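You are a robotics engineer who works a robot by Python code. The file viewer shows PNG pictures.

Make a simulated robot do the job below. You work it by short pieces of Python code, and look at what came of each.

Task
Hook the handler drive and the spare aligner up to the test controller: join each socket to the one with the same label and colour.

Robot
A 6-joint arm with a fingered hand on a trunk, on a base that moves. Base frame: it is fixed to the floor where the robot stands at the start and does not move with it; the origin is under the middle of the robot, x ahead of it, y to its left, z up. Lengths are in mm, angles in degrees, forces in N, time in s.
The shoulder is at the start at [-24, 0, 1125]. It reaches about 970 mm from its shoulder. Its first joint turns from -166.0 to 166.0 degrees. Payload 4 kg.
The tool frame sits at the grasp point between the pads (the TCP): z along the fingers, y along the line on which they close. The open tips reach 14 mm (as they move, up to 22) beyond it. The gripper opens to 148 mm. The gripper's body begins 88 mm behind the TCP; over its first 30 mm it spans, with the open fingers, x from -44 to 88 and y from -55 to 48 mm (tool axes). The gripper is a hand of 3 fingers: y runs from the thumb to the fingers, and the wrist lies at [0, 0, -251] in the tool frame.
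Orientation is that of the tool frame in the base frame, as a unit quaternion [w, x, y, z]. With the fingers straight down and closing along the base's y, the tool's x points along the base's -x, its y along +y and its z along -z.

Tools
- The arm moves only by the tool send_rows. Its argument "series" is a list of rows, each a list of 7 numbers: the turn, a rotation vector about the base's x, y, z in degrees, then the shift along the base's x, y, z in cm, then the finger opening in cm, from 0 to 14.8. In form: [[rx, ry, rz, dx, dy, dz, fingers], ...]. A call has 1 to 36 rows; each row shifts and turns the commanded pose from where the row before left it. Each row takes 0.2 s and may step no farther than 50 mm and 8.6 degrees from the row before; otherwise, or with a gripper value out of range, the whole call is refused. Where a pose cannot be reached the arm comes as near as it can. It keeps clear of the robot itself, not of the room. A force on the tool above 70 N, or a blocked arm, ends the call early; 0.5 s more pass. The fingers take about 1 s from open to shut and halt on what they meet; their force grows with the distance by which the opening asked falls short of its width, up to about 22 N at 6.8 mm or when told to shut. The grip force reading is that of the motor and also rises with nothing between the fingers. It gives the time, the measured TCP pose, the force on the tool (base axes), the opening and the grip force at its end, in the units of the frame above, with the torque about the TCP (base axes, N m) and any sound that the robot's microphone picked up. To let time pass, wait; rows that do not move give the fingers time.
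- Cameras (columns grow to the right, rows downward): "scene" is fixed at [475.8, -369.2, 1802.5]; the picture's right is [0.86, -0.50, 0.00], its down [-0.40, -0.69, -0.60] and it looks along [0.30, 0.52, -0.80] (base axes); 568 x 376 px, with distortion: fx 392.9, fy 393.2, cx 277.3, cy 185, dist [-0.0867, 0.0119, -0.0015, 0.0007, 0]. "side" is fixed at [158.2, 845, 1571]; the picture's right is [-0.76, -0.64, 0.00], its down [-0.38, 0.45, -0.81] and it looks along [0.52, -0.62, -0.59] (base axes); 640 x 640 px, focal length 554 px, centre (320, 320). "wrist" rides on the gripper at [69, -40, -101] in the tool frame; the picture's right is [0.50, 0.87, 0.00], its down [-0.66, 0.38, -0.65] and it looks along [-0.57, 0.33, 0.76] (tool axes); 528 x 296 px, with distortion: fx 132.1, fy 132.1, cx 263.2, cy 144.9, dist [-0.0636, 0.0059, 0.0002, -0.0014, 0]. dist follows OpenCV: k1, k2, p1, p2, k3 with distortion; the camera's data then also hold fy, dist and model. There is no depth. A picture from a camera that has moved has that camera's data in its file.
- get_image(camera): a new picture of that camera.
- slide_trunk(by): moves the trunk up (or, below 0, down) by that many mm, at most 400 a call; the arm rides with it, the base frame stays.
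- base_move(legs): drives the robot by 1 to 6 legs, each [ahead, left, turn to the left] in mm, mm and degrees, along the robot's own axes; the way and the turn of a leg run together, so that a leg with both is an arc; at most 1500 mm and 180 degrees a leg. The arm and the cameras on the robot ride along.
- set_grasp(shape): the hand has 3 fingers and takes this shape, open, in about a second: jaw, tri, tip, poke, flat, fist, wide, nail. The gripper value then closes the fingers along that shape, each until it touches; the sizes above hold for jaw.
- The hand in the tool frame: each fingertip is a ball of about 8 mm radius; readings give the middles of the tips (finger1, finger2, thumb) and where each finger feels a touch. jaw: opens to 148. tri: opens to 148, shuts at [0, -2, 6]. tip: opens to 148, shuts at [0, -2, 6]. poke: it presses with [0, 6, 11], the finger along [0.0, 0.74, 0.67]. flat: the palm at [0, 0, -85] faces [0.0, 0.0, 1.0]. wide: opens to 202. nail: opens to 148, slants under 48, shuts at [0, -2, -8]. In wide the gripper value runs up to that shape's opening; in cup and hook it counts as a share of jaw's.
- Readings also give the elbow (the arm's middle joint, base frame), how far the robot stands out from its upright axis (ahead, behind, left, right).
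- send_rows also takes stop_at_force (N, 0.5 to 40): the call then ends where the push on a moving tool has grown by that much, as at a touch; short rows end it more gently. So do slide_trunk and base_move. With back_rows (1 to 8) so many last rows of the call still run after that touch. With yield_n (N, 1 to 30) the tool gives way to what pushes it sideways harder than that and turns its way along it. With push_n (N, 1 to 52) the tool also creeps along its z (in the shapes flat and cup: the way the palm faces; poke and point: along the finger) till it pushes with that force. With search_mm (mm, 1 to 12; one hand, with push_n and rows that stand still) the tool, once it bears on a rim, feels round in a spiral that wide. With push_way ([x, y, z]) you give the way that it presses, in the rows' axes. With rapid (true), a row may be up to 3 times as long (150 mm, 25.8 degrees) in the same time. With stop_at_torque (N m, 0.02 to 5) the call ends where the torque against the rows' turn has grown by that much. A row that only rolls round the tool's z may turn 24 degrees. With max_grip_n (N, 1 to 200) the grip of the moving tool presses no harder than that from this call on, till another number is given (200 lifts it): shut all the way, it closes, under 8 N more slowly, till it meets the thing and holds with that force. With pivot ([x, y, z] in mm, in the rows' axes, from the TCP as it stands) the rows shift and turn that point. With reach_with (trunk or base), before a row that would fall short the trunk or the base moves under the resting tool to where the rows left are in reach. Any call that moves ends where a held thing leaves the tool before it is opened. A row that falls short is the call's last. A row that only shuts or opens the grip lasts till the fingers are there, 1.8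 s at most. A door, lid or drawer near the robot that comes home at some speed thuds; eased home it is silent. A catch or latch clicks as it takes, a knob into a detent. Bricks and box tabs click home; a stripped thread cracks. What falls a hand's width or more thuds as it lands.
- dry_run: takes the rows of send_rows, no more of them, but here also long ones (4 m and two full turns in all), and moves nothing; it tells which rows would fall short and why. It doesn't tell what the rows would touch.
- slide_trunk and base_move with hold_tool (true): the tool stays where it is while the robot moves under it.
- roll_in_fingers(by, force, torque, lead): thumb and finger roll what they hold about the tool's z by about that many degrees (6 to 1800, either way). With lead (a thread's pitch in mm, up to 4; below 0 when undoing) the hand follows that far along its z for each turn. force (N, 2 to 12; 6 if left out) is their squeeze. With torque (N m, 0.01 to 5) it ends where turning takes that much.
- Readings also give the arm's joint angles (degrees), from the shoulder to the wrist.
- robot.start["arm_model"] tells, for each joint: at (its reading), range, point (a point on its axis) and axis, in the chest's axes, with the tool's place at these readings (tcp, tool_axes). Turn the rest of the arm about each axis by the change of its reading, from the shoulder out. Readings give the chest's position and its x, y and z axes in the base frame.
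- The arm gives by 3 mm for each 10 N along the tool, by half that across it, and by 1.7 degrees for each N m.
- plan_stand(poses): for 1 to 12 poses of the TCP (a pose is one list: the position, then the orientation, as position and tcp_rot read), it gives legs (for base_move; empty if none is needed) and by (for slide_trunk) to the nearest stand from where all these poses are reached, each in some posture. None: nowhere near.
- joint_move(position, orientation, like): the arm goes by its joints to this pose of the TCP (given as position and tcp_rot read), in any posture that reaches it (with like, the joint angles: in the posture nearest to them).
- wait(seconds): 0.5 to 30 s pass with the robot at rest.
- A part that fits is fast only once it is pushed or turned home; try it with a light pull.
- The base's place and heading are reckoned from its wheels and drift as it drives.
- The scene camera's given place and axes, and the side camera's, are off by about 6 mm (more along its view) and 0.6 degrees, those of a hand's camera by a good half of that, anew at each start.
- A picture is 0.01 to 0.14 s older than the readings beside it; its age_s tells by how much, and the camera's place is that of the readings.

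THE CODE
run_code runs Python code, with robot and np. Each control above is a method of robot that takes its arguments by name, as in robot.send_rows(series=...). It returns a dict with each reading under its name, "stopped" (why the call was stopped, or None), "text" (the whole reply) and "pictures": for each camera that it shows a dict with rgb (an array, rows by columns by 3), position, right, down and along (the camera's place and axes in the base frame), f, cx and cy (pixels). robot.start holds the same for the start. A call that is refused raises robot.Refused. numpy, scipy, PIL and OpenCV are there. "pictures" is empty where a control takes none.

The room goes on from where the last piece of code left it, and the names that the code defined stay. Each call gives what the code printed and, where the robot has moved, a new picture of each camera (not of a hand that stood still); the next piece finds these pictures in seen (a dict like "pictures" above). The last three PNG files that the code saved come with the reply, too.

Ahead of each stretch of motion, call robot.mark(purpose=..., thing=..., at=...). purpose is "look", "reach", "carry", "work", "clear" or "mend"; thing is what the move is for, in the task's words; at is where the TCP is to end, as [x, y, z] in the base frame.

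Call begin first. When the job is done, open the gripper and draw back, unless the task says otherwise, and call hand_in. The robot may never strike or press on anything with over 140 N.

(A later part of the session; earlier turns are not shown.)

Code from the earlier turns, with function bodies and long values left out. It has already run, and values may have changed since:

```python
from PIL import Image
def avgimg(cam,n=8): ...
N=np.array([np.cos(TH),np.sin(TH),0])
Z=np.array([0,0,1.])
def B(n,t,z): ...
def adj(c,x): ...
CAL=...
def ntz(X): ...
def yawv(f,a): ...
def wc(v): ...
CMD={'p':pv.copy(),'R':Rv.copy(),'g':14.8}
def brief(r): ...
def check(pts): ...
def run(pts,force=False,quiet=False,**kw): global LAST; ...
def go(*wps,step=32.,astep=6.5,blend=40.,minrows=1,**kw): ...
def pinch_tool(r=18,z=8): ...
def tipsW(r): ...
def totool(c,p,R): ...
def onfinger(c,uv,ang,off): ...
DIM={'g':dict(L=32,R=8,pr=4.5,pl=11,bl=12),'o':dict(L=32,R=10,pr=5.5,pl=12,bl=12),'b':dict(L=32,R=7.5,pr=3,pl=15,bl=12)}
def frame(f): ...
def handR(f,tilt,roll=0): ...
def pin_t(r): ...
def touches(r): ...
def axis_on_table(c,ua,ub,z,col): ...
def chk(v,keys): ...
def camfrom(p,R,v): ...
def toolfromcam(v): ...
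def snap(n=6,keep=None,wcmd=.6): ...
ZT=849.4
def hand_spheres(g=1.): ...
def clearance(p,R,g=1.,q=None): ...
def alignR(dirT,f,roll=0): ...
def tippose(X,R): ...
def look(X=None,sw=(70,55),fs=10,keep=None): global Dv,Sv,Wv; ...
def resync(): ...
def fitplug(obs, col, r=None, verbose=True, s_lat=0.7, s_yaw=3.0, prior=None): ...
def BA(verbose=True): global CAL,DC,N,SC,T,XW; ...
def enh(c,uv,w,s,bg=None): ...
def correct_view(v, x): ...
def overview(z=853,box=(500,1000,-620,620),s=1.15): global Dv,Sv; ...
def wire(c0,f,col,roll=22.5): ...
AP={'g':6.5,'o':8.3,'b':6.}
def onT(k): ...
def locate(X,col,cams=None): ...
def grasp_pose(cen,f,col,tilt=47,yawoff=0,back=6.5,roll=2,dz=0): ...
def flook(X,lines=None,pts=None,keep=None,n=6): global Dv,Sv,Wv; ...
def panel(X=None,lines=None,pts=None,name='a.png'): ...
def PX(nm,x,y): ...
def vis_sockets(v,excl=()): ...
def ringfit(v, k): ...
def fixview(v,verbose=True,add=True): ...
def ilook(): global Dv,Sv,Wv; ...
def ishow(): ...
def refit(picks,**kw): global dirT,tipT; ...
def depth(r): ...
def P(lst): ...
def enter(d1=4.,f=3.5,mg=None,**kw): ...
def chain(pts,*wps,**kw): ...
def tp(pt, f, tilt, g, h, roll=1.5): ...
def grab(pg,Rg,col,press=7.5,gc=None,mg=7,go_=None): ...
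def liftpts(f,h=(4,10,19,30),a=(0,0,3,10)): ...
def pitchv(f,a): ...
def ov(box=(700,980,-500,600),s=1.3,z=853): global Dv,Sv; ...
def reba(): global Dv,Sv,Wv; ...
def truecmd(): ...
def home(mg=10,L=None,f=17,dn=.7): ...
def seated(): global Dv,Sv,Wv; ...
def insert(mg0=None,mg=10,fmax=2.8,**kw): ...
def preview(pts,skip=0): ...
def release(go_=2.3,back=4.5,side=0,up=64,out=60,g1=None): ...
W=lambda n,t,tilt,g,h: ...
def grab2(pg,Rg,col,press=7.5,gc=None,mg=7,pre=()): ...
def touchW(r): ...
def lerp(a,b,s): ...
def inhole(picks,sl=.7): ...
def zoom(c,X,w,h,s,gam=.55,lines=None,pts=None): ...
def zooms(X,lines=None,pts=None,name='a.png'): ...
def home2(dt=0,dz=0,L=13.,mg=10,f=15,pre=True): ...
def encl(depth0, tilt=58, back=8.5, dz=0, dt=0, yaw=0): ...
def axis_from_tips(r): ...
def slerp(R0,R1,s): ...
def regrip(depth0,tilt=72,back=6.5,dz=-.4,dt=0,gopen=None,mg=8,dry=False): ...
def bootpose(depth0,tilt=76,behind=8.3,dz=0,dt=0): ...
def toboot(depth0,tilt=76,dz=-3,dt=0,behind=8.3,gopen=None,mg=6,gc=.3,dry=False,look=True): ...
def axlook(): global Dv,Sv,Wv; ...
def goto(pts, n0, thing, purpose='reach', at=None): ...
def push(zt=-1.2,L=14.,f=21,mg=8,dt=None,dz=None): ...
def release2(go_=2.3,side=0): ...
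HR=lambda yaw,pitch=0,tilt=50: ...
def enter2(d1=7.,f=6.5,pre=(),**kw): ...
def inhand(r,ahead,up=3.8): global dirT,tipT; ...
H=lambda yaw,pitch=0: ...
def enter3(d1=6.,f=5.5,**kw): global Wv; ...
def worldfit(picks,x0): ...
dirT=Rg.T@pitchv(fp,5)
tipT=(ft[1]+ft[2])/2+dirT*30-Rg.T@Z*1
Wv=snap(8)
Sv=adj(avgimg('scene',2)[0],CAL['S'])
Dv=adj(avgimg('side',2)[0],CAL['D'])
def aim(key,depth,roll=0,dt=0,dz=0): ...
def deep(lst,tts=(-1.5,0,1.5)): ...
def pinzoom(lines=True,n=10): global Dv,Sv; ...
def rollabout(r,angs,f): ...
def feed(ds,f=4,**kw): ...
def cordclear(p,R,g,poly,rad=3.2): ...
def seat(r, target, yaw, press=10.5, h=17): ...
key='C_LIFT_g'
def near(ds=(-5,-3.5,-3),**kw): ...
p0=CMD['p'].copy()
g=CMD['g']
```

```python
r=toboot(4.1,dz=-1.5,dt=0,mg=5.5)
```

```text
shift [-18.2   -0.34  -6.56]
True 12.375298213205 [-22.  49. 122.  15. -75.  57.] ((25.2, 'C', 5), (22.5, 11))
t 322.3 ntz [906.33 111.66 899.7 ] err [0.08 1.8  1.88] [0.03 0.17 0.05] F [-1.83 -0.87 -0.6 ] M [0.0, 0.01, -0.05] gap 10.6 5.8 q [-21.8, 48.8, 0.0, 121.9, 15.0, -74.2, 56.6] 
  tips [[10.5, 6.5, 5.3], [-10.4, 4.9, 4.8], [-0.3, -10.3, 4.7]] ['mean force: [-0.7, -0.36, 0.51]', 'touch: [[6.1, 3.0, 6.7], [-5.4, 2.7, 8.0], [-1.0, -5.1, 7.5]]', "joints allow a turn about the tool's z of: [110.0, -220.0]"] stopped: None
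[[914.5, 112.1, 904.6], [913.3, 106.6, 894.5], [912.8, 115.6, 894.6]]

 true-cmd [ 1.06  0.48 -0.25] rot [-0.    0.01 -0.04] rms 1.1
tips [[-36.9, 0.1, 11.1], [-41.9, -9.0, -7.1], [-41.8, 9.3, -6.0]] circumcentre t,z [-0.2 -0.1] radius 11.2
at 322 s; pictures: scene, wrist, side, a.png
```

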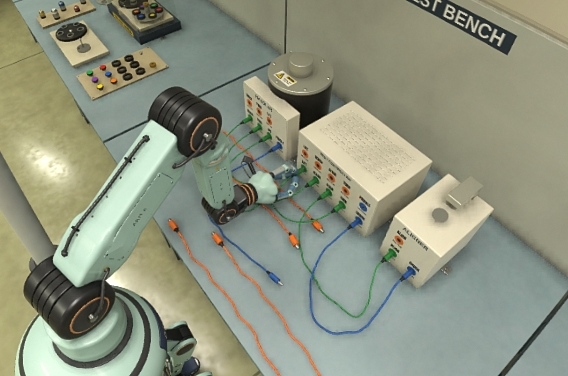

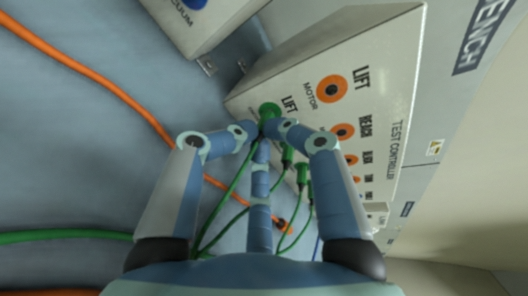

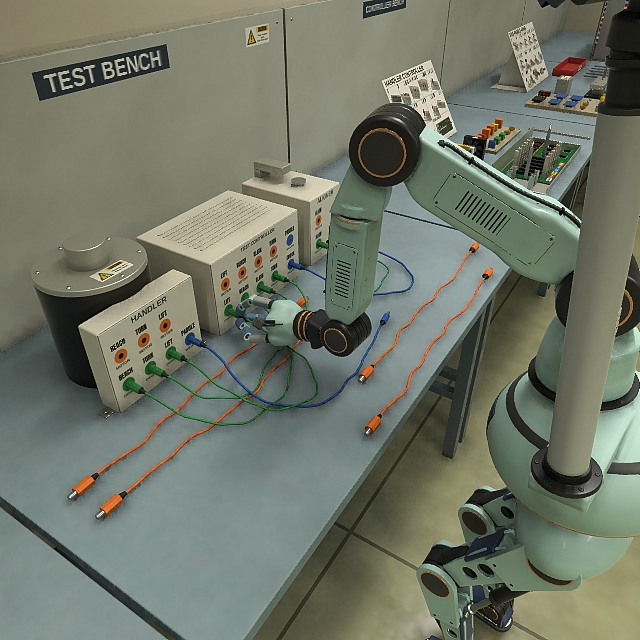

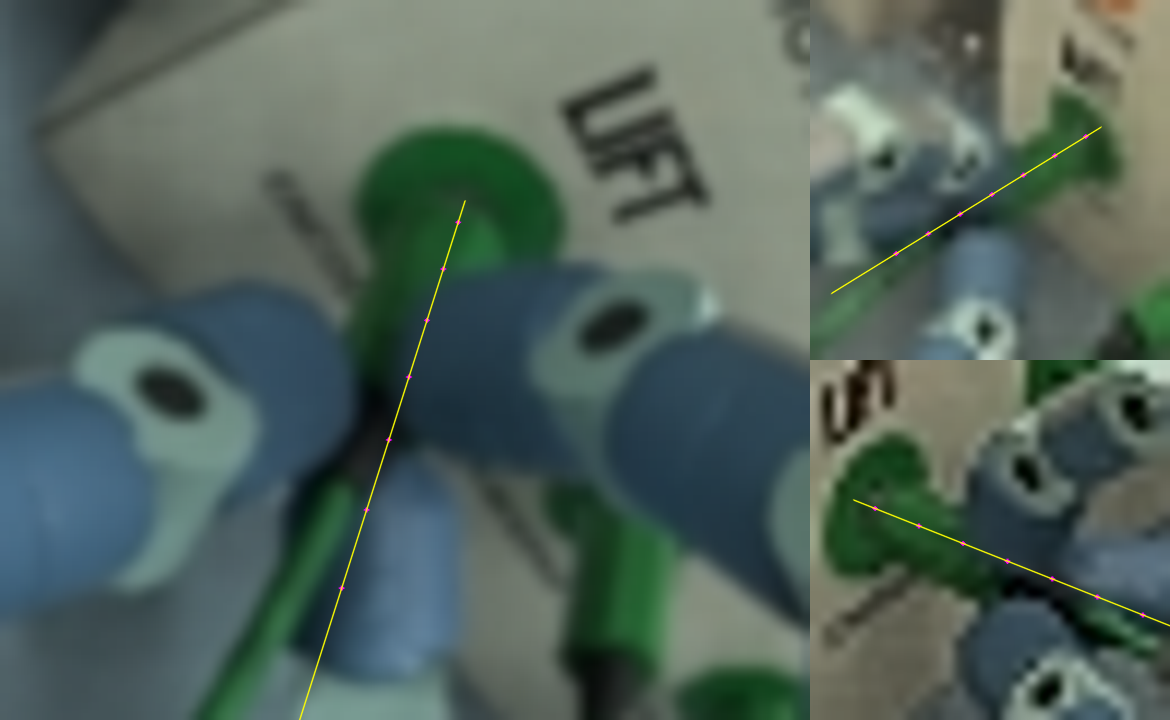

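```python
r=push(zt=-2.6,L=13,f=22)
```

```text
correct -0.2 4.0
t 324.2 ntz [912.95 110.58 900.5 ] err [-6.3   0.88 -1.28] [ 0.    0.48 -0.04] F [-14.3   -1.33   0.1 ] M [-0.03, 0.05, -0.13] gap 10.3 8.5 q [-21.6, 48.4, 0.0, 120.9, 15.2, -72.6, 56.2] 
  tips [[8.9, 3.6, 4.1], [-8.9, 2.5, 3.8], [-0.3, -9.8, 5.0]] ['touch: [[4.6, 1.7, 7.5], [-6.9, 4.0, 11.9], [-1.1, -6.1, 5.3]]', "joints allow a turn about the tool's z of: [110.0, -220.0]", 'heard: snap'] stopped: None
depth [-5.14  1.56  6.99] tips [[-33.0, 2.0, 11.5], [-37.3, -5.9, -3.9], [-35.8, 9.1, -2.9]]

 true-cmd [-4.79 -1.24 -1.53] rot [-0.07 -0.01  0.02] rms 1.16
tips [[-31.5, -0.1, 11.3], [-35.8, -8.0, -4.1], [-34.3, 6.9, -3.1]] circumcentre t,z [-0.9  2. ] radius 9.4
SNAP 11
at 324 s; pictures: scene, wrist, side, a.png
```

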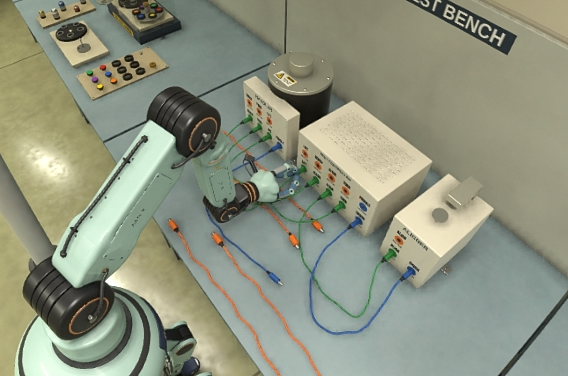

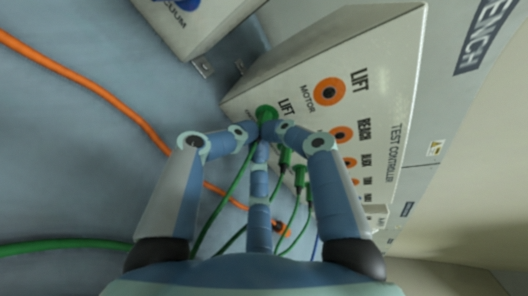

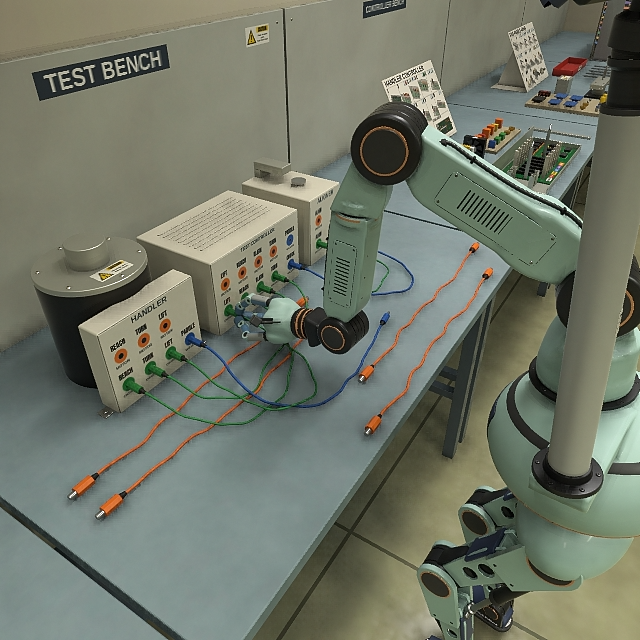

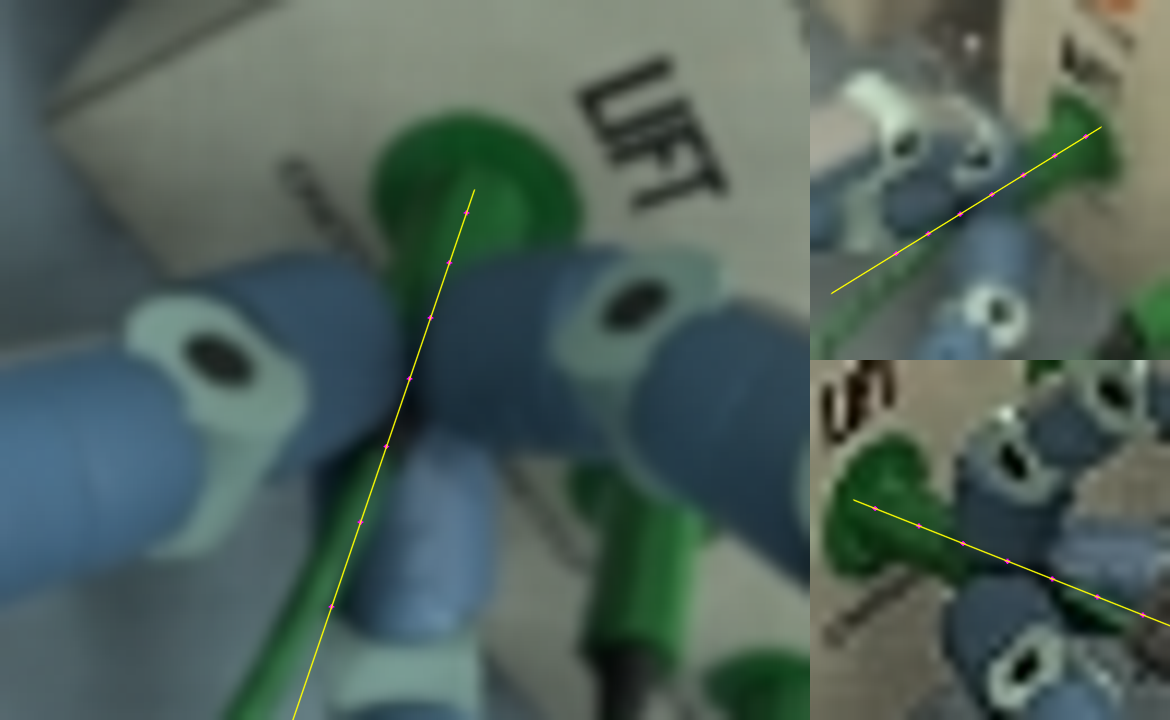

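```python
ov(box=(620,960,-150,620),s=1.55)
cen=locate(B(810,553,857),'o'); c1=locate(B(872,553,857),'o')
```

```text
[808.59 570.82 858.  ] [808.13 553.22 858.  ] 
[875.94 571.33 858.  ] [871.86 553.01 858.  ]
at 324 s; pictures: c.png
```

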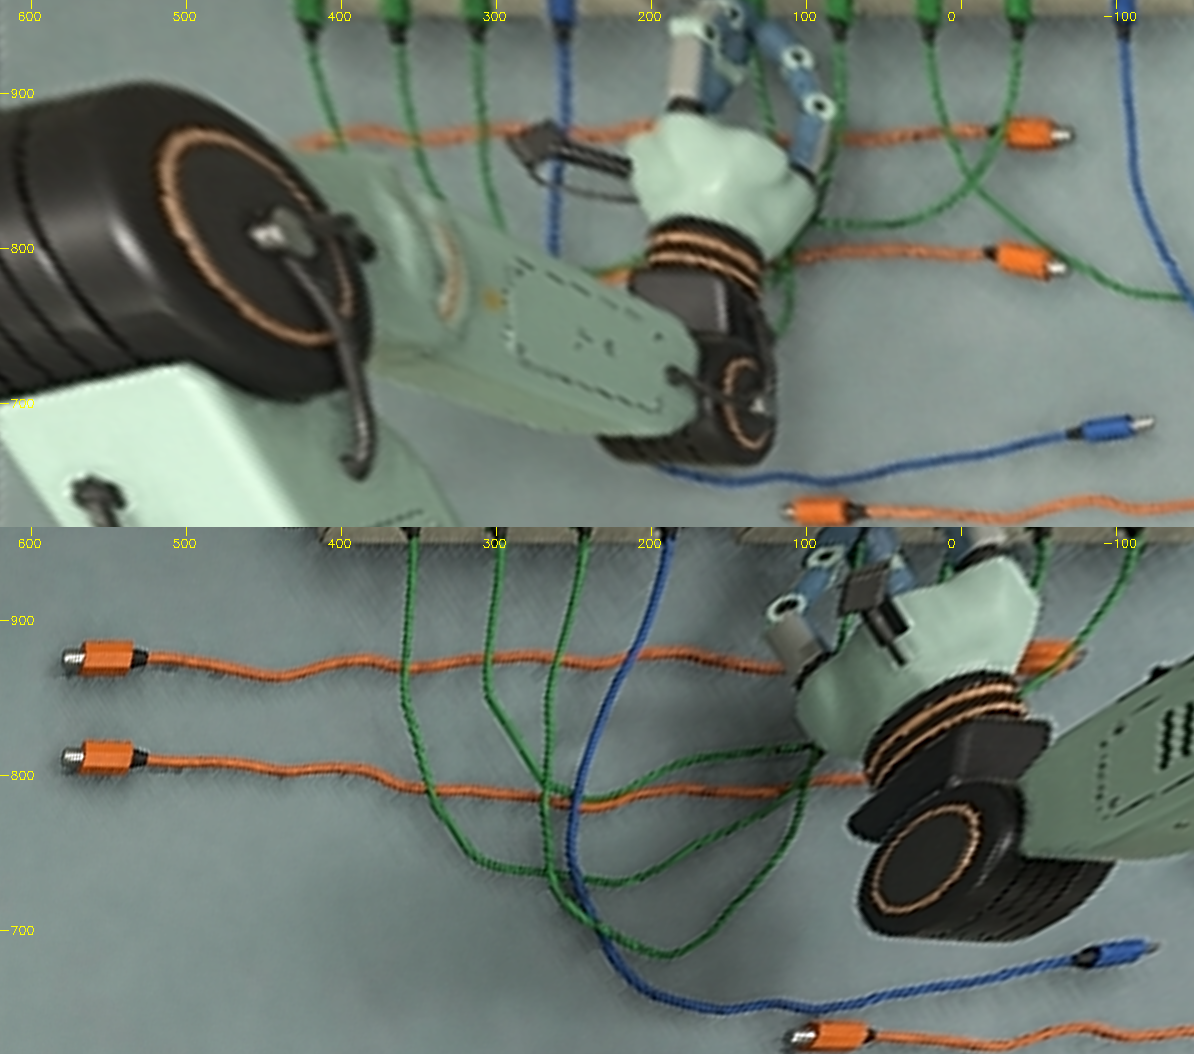

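```python
col='o'; fp=yawv(N,89); cen=B(808.5,554.5,ZT+AP['o'])
pg,Rg=grasp_pose(cen,fp,col,tilt=50,back=6,roll=4)
pts=release2(2.3); n0=len(pts)
pts=chain(pts,(B(840,190,1000),HR(15,0,62),2.6),(B(805,440,990),HR(70,0,52),2.6),(pg+Z*50-fp*15,Rg,2.6),(pg+Z*19,Rg,2.6),step=42,astep=7.5)
preview(pts)
run(pts[:n0+1],quiet=True); r=goto(pts[n0+1:],0,'orange lead, left plug',at=pg)
flook(cen,lines=wire(cen,fp,col)); print(ntz(Wv['p']),ntz(CMD['p']))
```

```text
rows 22 ok True dq 15 qmin [ -41.   22.   70. -112.  -74.   54.] qmax [-21.  57. 133.  16. -27. 132.] box (19.9, 'C', 5) end ((69.5, 'H', 4), (18.0, 9)) table (18.0, 9)
t 329.3 ntz [809.97 551.24 891.8 ] err [0.86 2.11 1.63] [-0.1   0.08  0.25] F [-0.4  -0.75 -0.1 ] M [-0.01, 0.0, 0.01] gap 25.5 0.1 q [-40.8, 57.4, 0.0, 69.8, -112.1, -40.4, 132.8] 
  tips [[17.4, 10.7, 6.0], [-18.7, 11.3, 6.4], [-0.3, -20.7, 6.3]] ["joints allow a turn about the tool's z of: [40.0, -300.0]"] stopped: None
[809.91 549.18 890.28] [809.11 549.13 890.17]
at 329 s; pictures: scene, wrist, side, a.png
```

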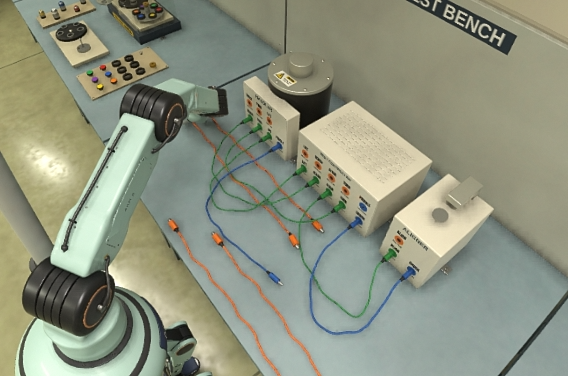

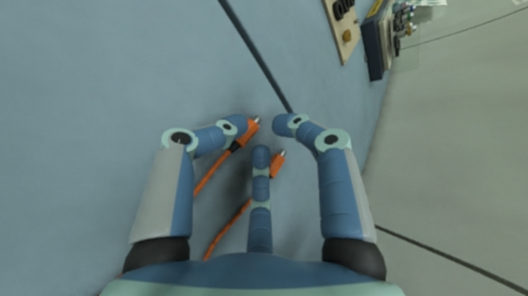

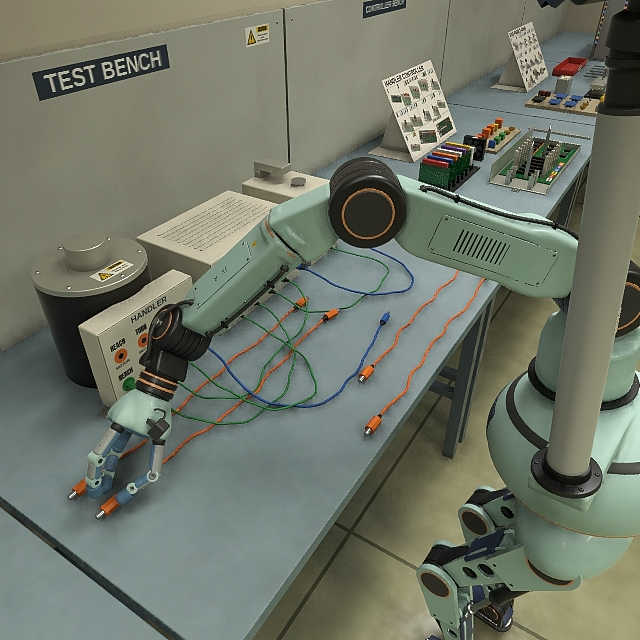

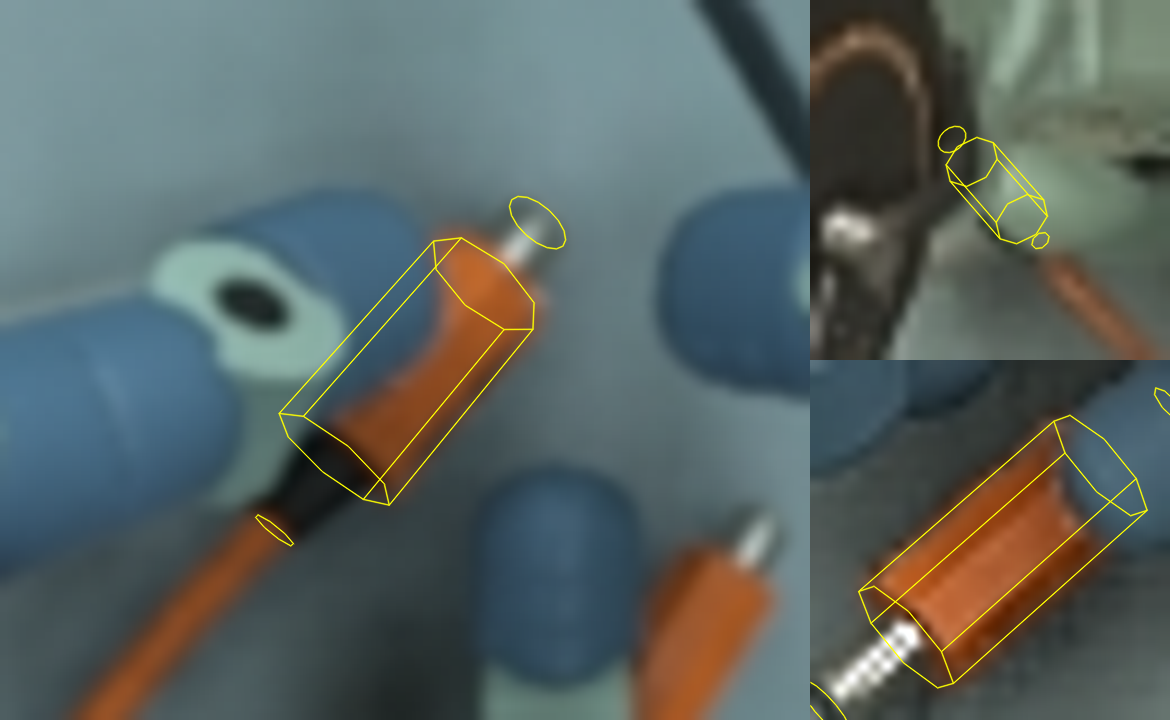

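```python
cen=B(808.8,555,ZT+AP['o']); pg,Rg=grasp_pose(cen,fp,col,tilt=50,back=6,roll=4)
robot.mark(purpose='reach',thing='orange lead, left plug',at=list(map(float,pg)))
r=grab(pg,Rg,col,press=7); print(touchW(r))
flook(cen,lines=wire(cen,fp,col))
```

```text
t 331.5 ntz [810.7  551.44 868.9 ] err [1.29 1.81 4.73] [ 0.08 -0.01  0.19] F [-1.18 -0.55  6.9 ] M [0.03, 0.04, 0.02] gap 19.0 7.2 q [-40.6, 60.3, 0.0, 68.4, -110.2, -40.1, 130.4] 
  tips [[8.3, 5.3, 3.0], [-12.1, 9.1, 5.2], [0.6, -16.1, 5.0]] ['touch: [[6.3, 6.2, 11.2], [-9.9, 4.0, 4.8], [-3.0, -10.5, 5.8]]', "joints allow a turn about the tool's z of: [40.0, -300.0]"] stopped: None
tips [811.65 560.04 874.48 824.05 551.44 860.07 795.86 550.65 860.93] pinch dist 28.2
[[813.1, 565.5, 868.1], [818.5, 550.8, 860.2], [802.4, 551.0, 859.7]]
at 331 s; pictures: scene, wrist, side, a.png
```

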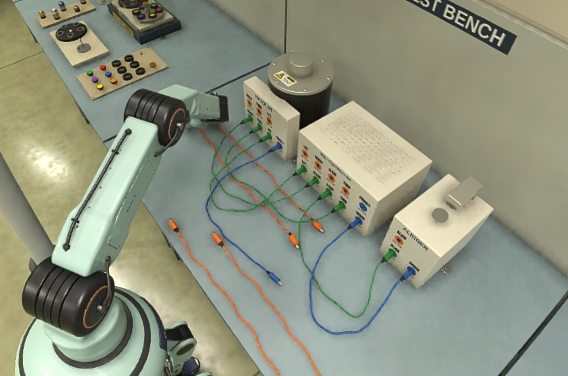

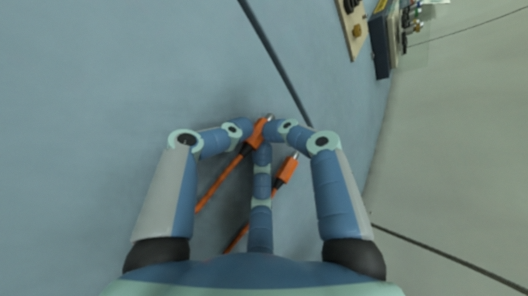

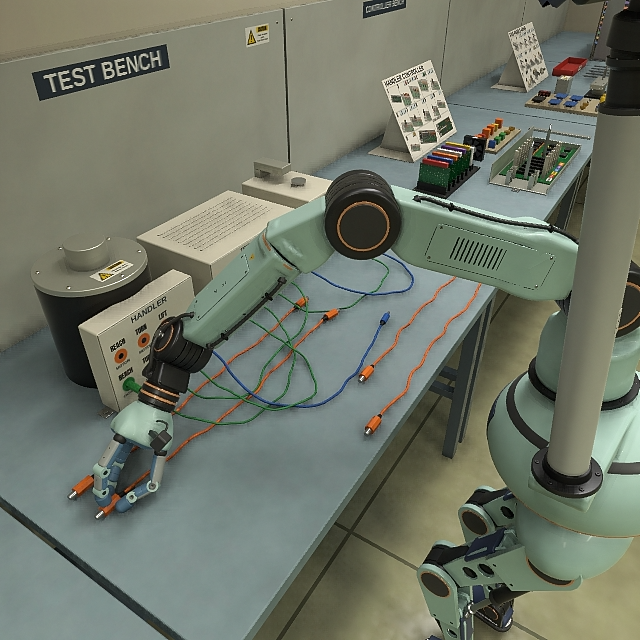

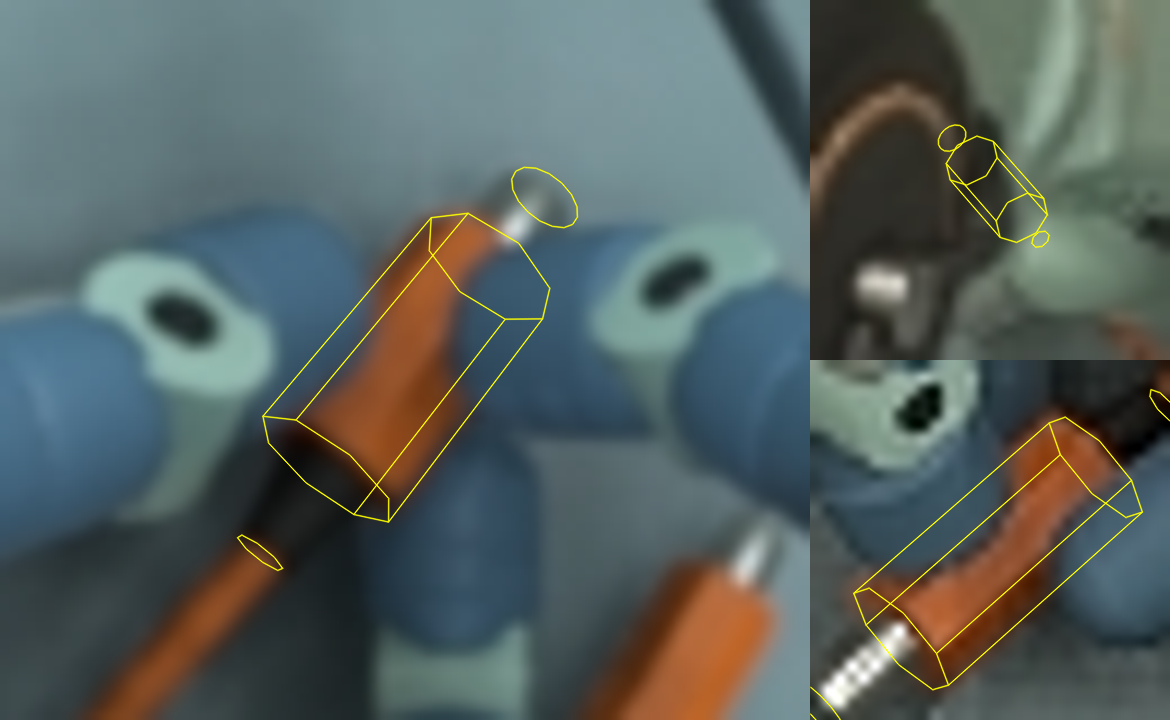

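```python
key='H_REACH_o'; g=CMD['g']; fp=yawv(N,90)
inhand(r,31.5,up=2.0)
Rt=alignR(dirT,N); pt=tippose(XW[key]-N*12,Rt)
pts=liftpts(fp,h=(-2,-3,3,10,20),a=(0,0,0,0,1))
pts=chain(pts,(B(820,510,935),alignR(dirT,pitchv(yawv(N,64),10),2),g),(B(855,425,980),alignR(dirT,pitchv(yawv(N,22),6)),g),(pt-N*18+Z*3,Rt,g),(pt,Rt,g),step=32,astep=6.2)
preview(pts)
r=goto(pts,0,'orange lead to handler REACH','carry'); ilook()
```

```text
rows 25 ok True dq 13 qmin [ -51.   36.   69. -111.  -40.   -5.] qmax [-40.  61. 105.  91. -26. 132.] box (18.3, 'H', 5) end ((18.3, 'H', 5), (104.0, 9)) table (-8.1, 9)
t 337.0 ntz [911.97 383.18 973.  ] err [2.75 1.06 0.52] [ 0.25  0.12 -0.04] F [ 0.06 -0.31 -0.7 ] M [0.02, 0.03, -0.02] gap 18.7 3.5 q [-49.4, 41.8, 0.0, 88.8, 91.1, -35.6, -4.8] 
  tips [[10.4, 6.9, 3.9], [-13.8, 9.1, 5.1], [-0.5, -16.9, 5.1]] ['touch: [-, [-10.7, 3.2, 6.6], [-2.7, -11.6, 5.3]]', "joints allow a turn about the tool's z of: [170.0, -160.0]"] stopped: None
H_REACH_o [0.09 1.  ] 13.7 32; 
 true-cmd [ 0.52  0.02 -0.51] rot [-0.   -0.02 -0.01] rms 0.19
tip-socket [-11.49   0.01  -0.53] dir [ 1. -0. -0.]
at 337 s; pictures: scene, wrist, side, a.png, b.png
```

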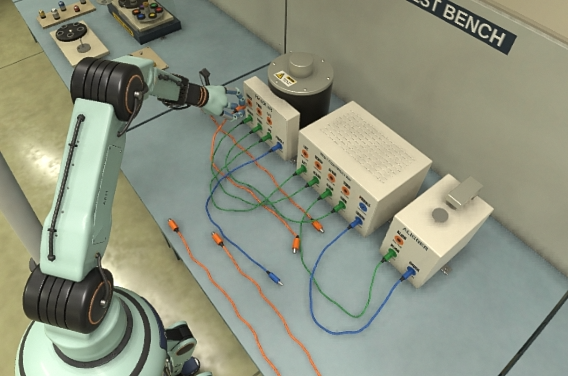

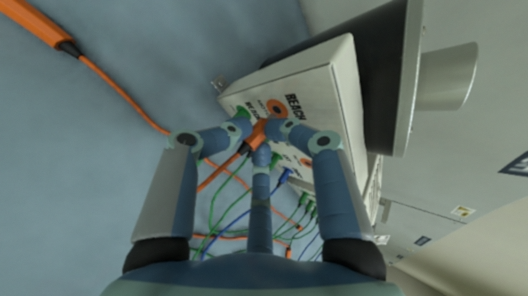

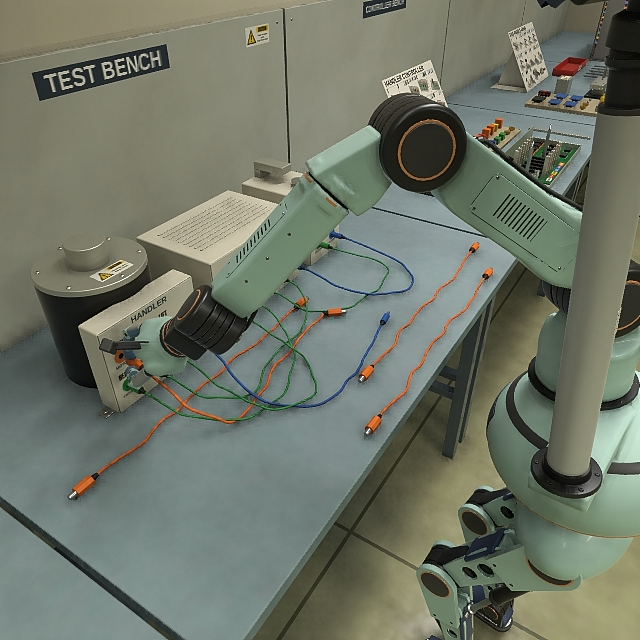

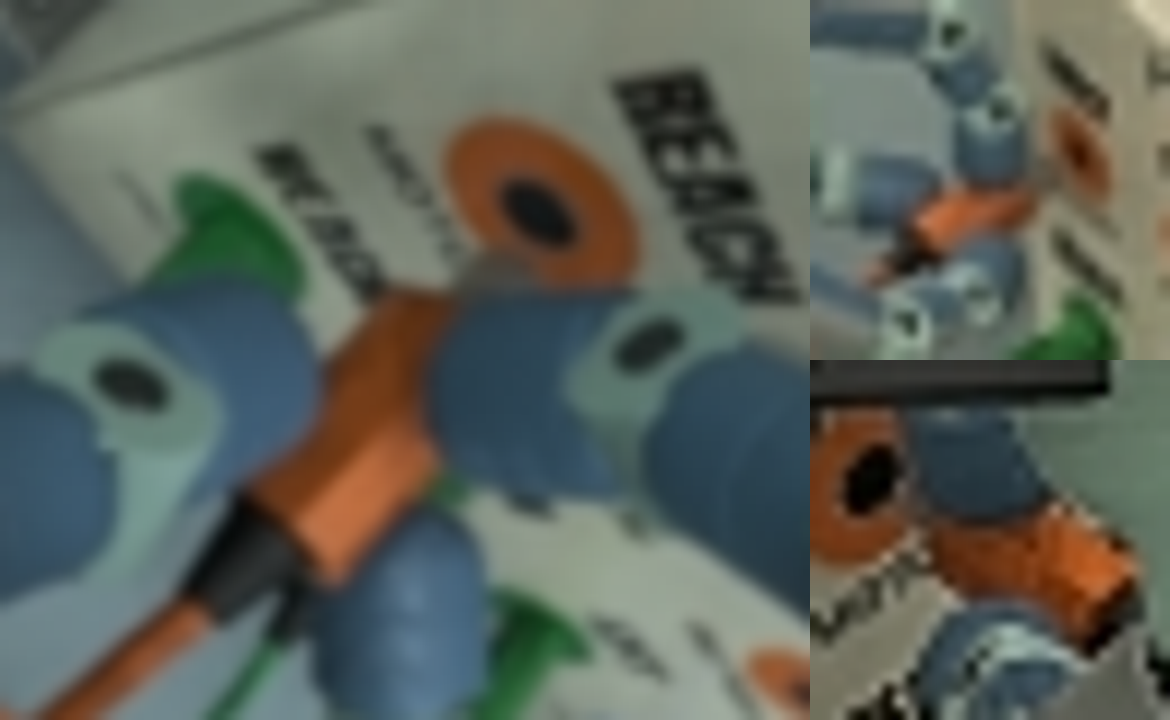

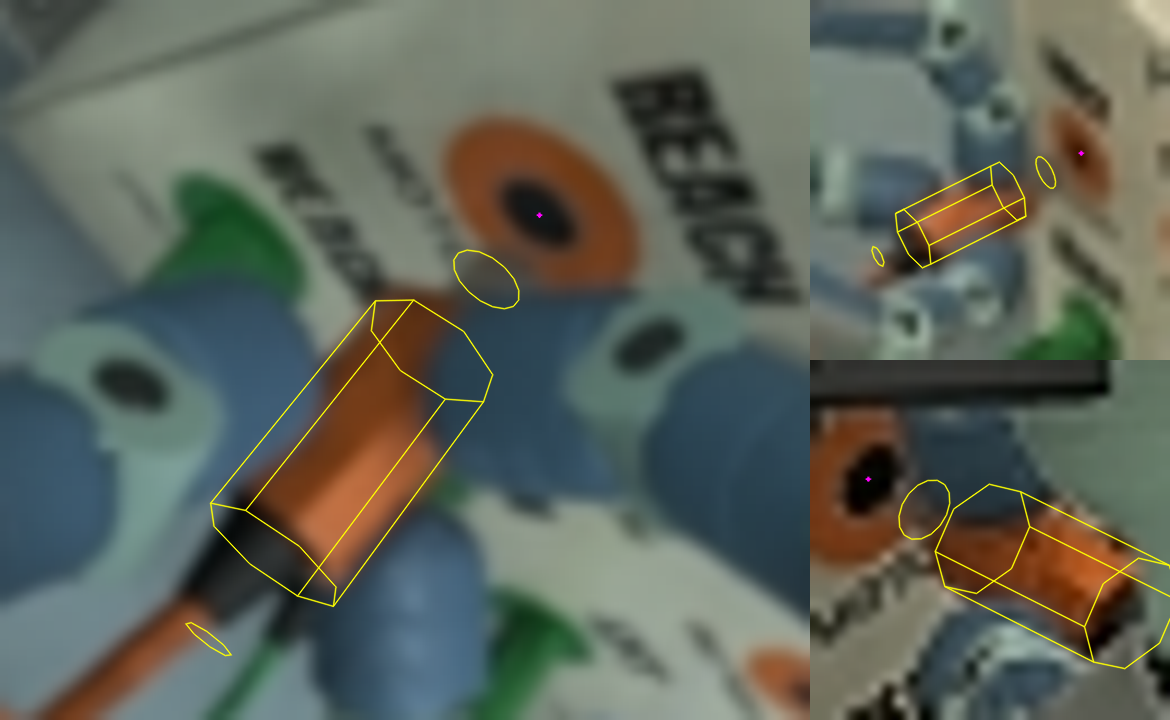

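```python
refit(P([('W',53,197,607,.3),('W',42,275,535,.4),('W',0,499,271,.3),('S',53,890,269,.6),('S',42,920,250,.6),('S',0,1050,178,.7),('D',42,1112,612,.8),('D',0,918,508,1.)]))
ishow()
```

```text
tip [11.37  7.06 32.67] tilt 45.8 yaw 0.4 pinch behind tip 34.8 lat 0.0 up 3.8 res [ 1.2  0.6 -1.7 -1.   0.1  0.2 -0.4 -0.8  0.3 -0.8  0.6 -0.8  1.1  1.4 -0.  -0.6  0.   0.9  0. ] 
 world tip [943.35 381.12 961.23] dir [ 1.   -0.03  0.07]
tip-socket [-8.96 -1.03 -0.82]
tip-socket [-8.96 -1.03 -0.82] dir [ 1.   -0.03  0.07]
at 337 s; pictures: a.png, b.png
```

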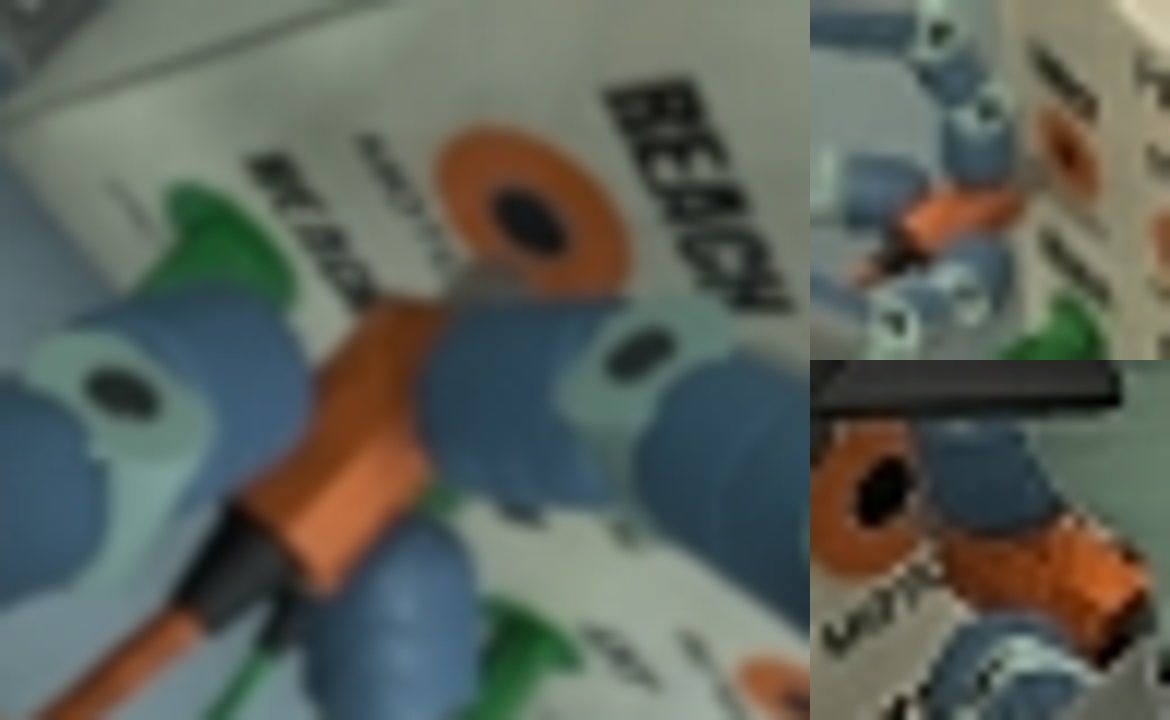

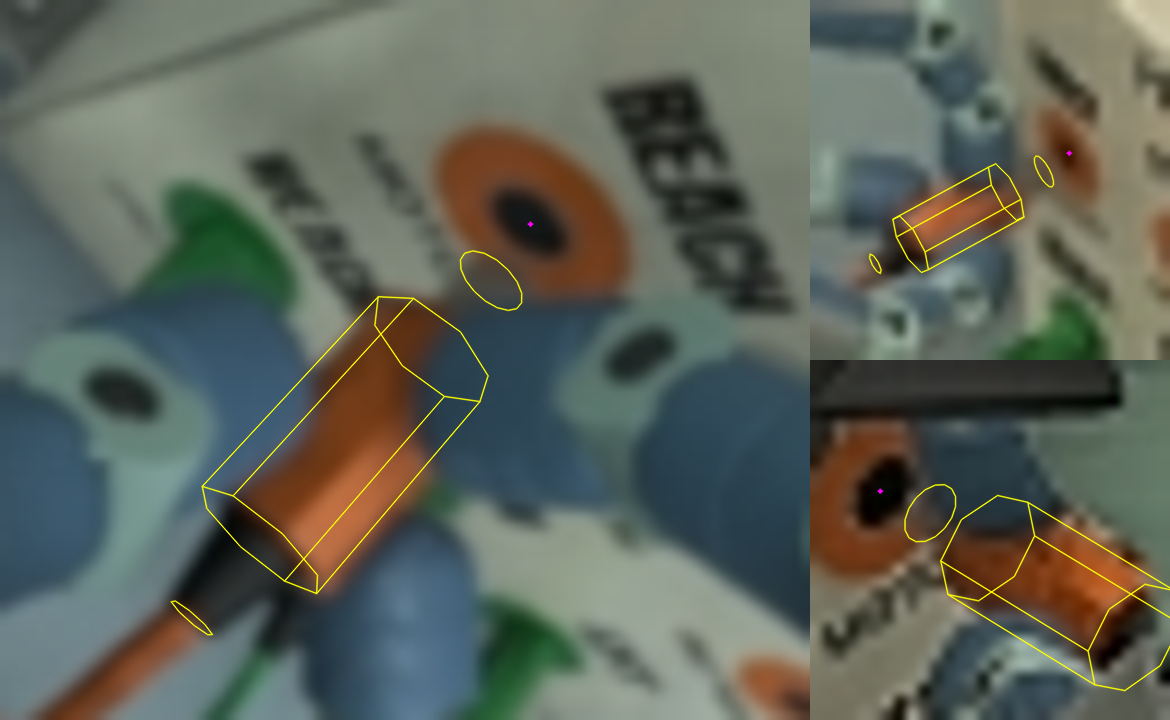

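```python
PITCH=1
r=near((-6,-3.6))
```

```text
t 337.8 ntz [915.97 384.46 976.  ] err [0.23 2.13 1.32] [-0.19  0.04  0.07] F [ 0.2  -0.03  0.2 ] M [0.01, 0.0, 0.0] gap 18.7 3.2 q [-48.2, 41.6, 0.0, 86.3, 99.5, -32.9, -15.4] 
  tips [[10.4, 6.9, 3.9], [-13.8, 9.1, 5.1], [-0.5, -16.9, 5.1]] ['touch: [-, [-11.2, 3.2, 6.0], [-3.1, -11.3, 4.8]]', "joints allow a turn about the tool's z of: [180.0, -150.0]"] stopped: None
H_REACH_o [-0.35  0.34] 13.9 25; 
 true-cmd [ 0.59  0.39 -0.32] rot [ 0.01 -0.01 -0.  ] rms 0.16
tip-socket [-3.02  0.44 -0.35] dir [1.   0.   0.02]
at 338 s; pictures: scene, wrist, side, b.png, a.png
```

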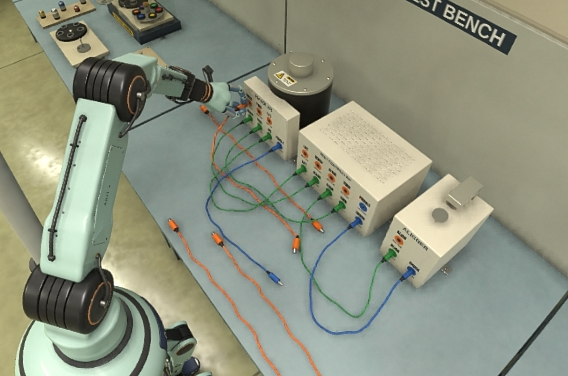

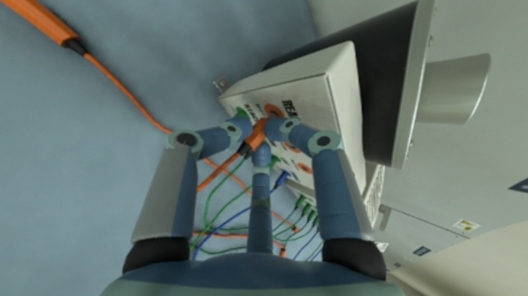

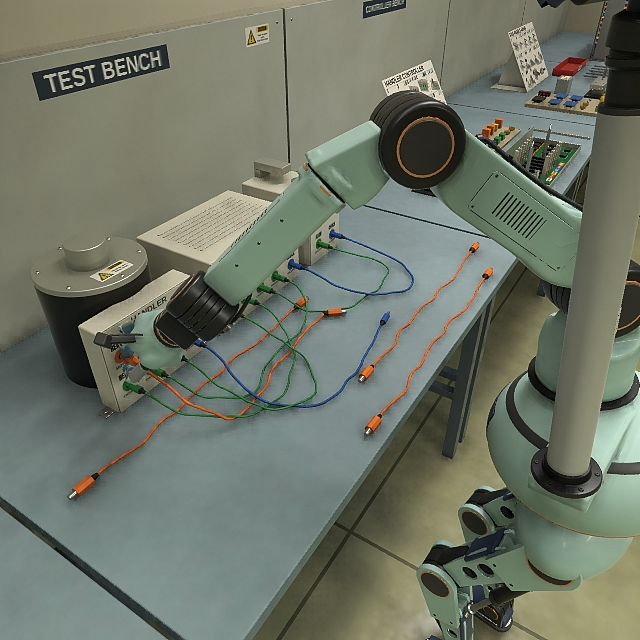

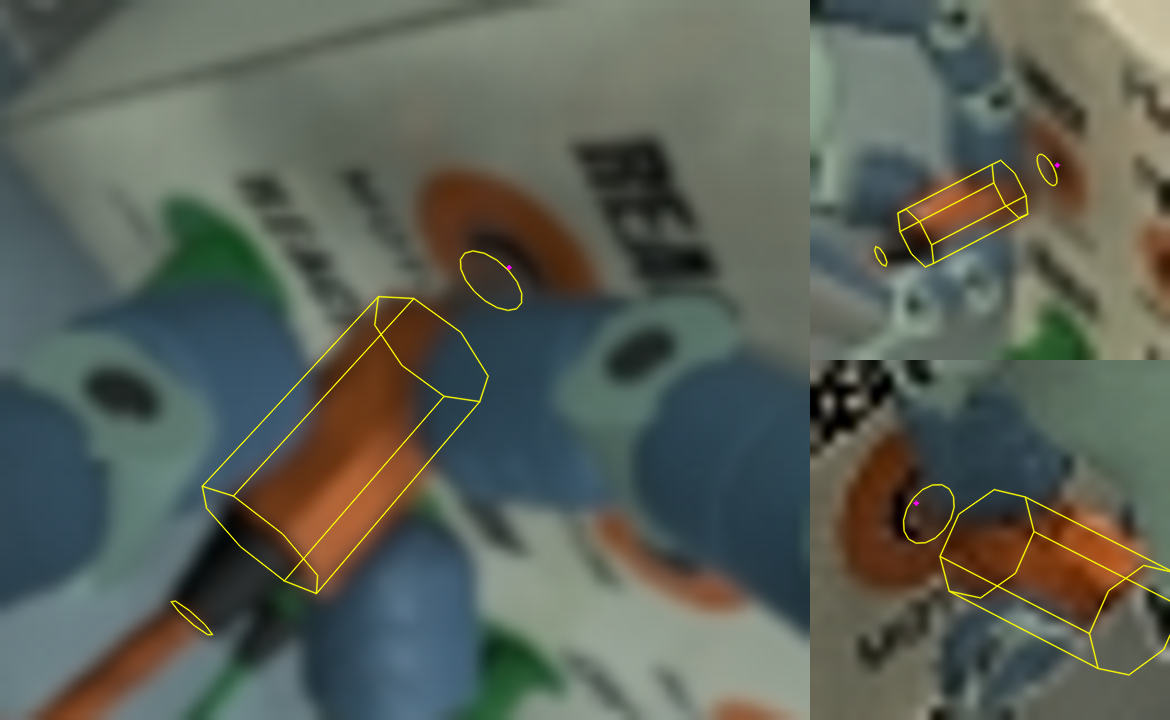

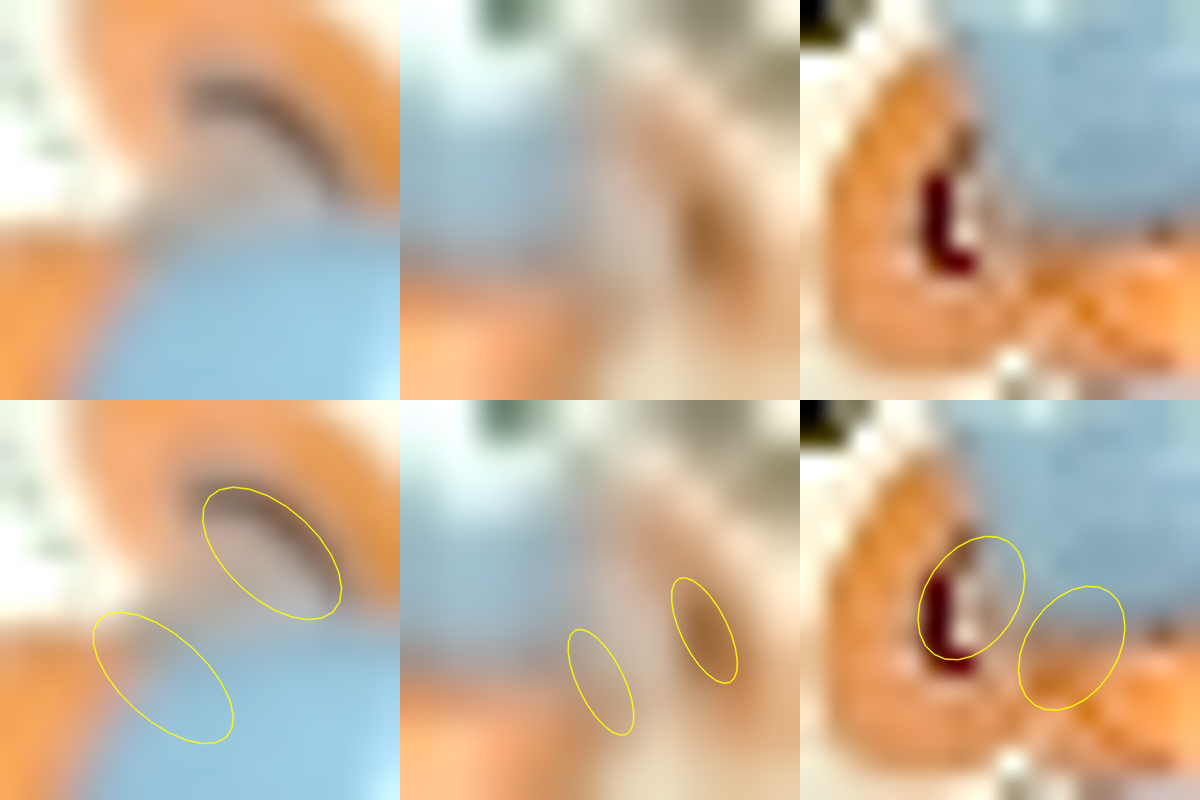

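```python
def cmpshift(shifts,n=12):
    global Sv,Dv
    Sv=adj(avgimg('scene',n)[0],CAL['S']); Dv=adj(avgimg('side',n)[0],CAL['D'])
    tw=Wv['p']+Wv['R']@tipT; fw=Wv['R']@dirT; L=DIM[col]['L']/2+DIM[col]['pl']; v=wc(Wv)['position']-tw; v/=np.linalg.norm(v); print('to wrist cam',ntz(v))
    rows=[]
    for c,w,h,s in ((Sv,24,16,16),(Dv,38,26,10)):
        ims=[zoom(c,tw-fw*20,w,h,s,gam=.75,lines=wire(tw+v*k-fw*L,fw,col)+[np.array([tw+v*k,tw+v*k-fw*70])],pts=[XW[key]])[:256,:380] for k in shifts]
        rows.append(np.hstack(ims))
    rows.insert(0,np.hstack([zoom(Sv,tw-fw*20,24,16,16,gam=.75)[:256,:380],zoom(Dv,tw-fw*20,38,26,10,gam=.75)[:256,:380],np.zeros((256,380*(len(shifts)-2),3),np.uint8)]))
    Image.fromarray(np.vstack(rows)).save('a.png')
cmpshift((0,2,4))
```

```text
to wrist cam [-0.52  0.44  0.73]
at 338 s; pictures: a.png
```

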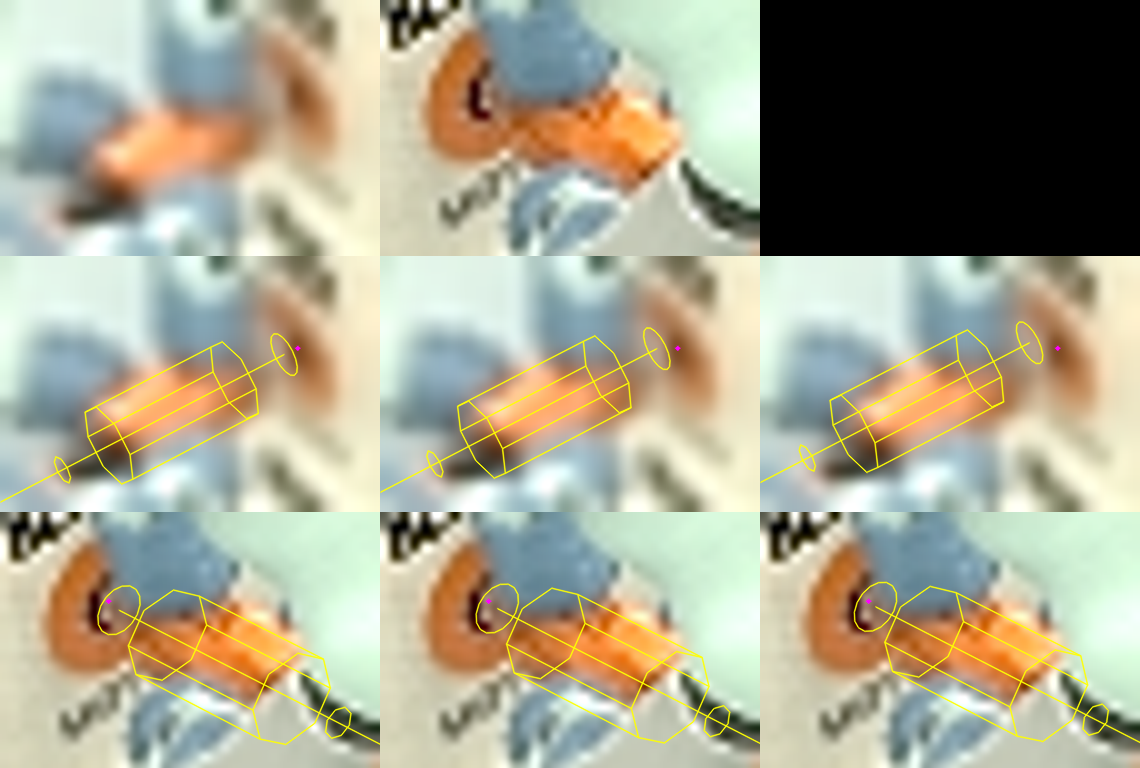

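```python
PITCH=0.5
r=feed((-1.8,-.4,1,2.4,3.8,5.2,6.6,7.6,7.6),f=5,dz=-.1)
```

```text
t 340.0 ntz [926.93 383.41 976.8 ] err [-0.13  1.09  1.93] [0.14 0.12 0.18] F [-2.87 -1.13 -0.2 ] M [-0.01, -0.02, 0.03] gap 18.8 6.8 q [-47.5, 42.2, 0.0, 84.1, 102.1, -32.3, -18.7] 
  tips [[7.8, 5.3, 2.1], [-12.9, 6.9, 4.7], [-0.2, -16.3, 5.1]] ['touch: [[3.9, 5.4, 11.7], [-11.8, 3.3, 5.1], [-2.5, -11.5, 5.3]]', "joints allow a turn about the tool's z of: [190.0, -150.0]"] stopped: None

 true-cmd [0.08 0.17 0.94] rot [0. 0. 0.] rms None
hand says [7.69 0.26 0.88]
at 340 s; pictures: scene, wrist, side, a.png
```

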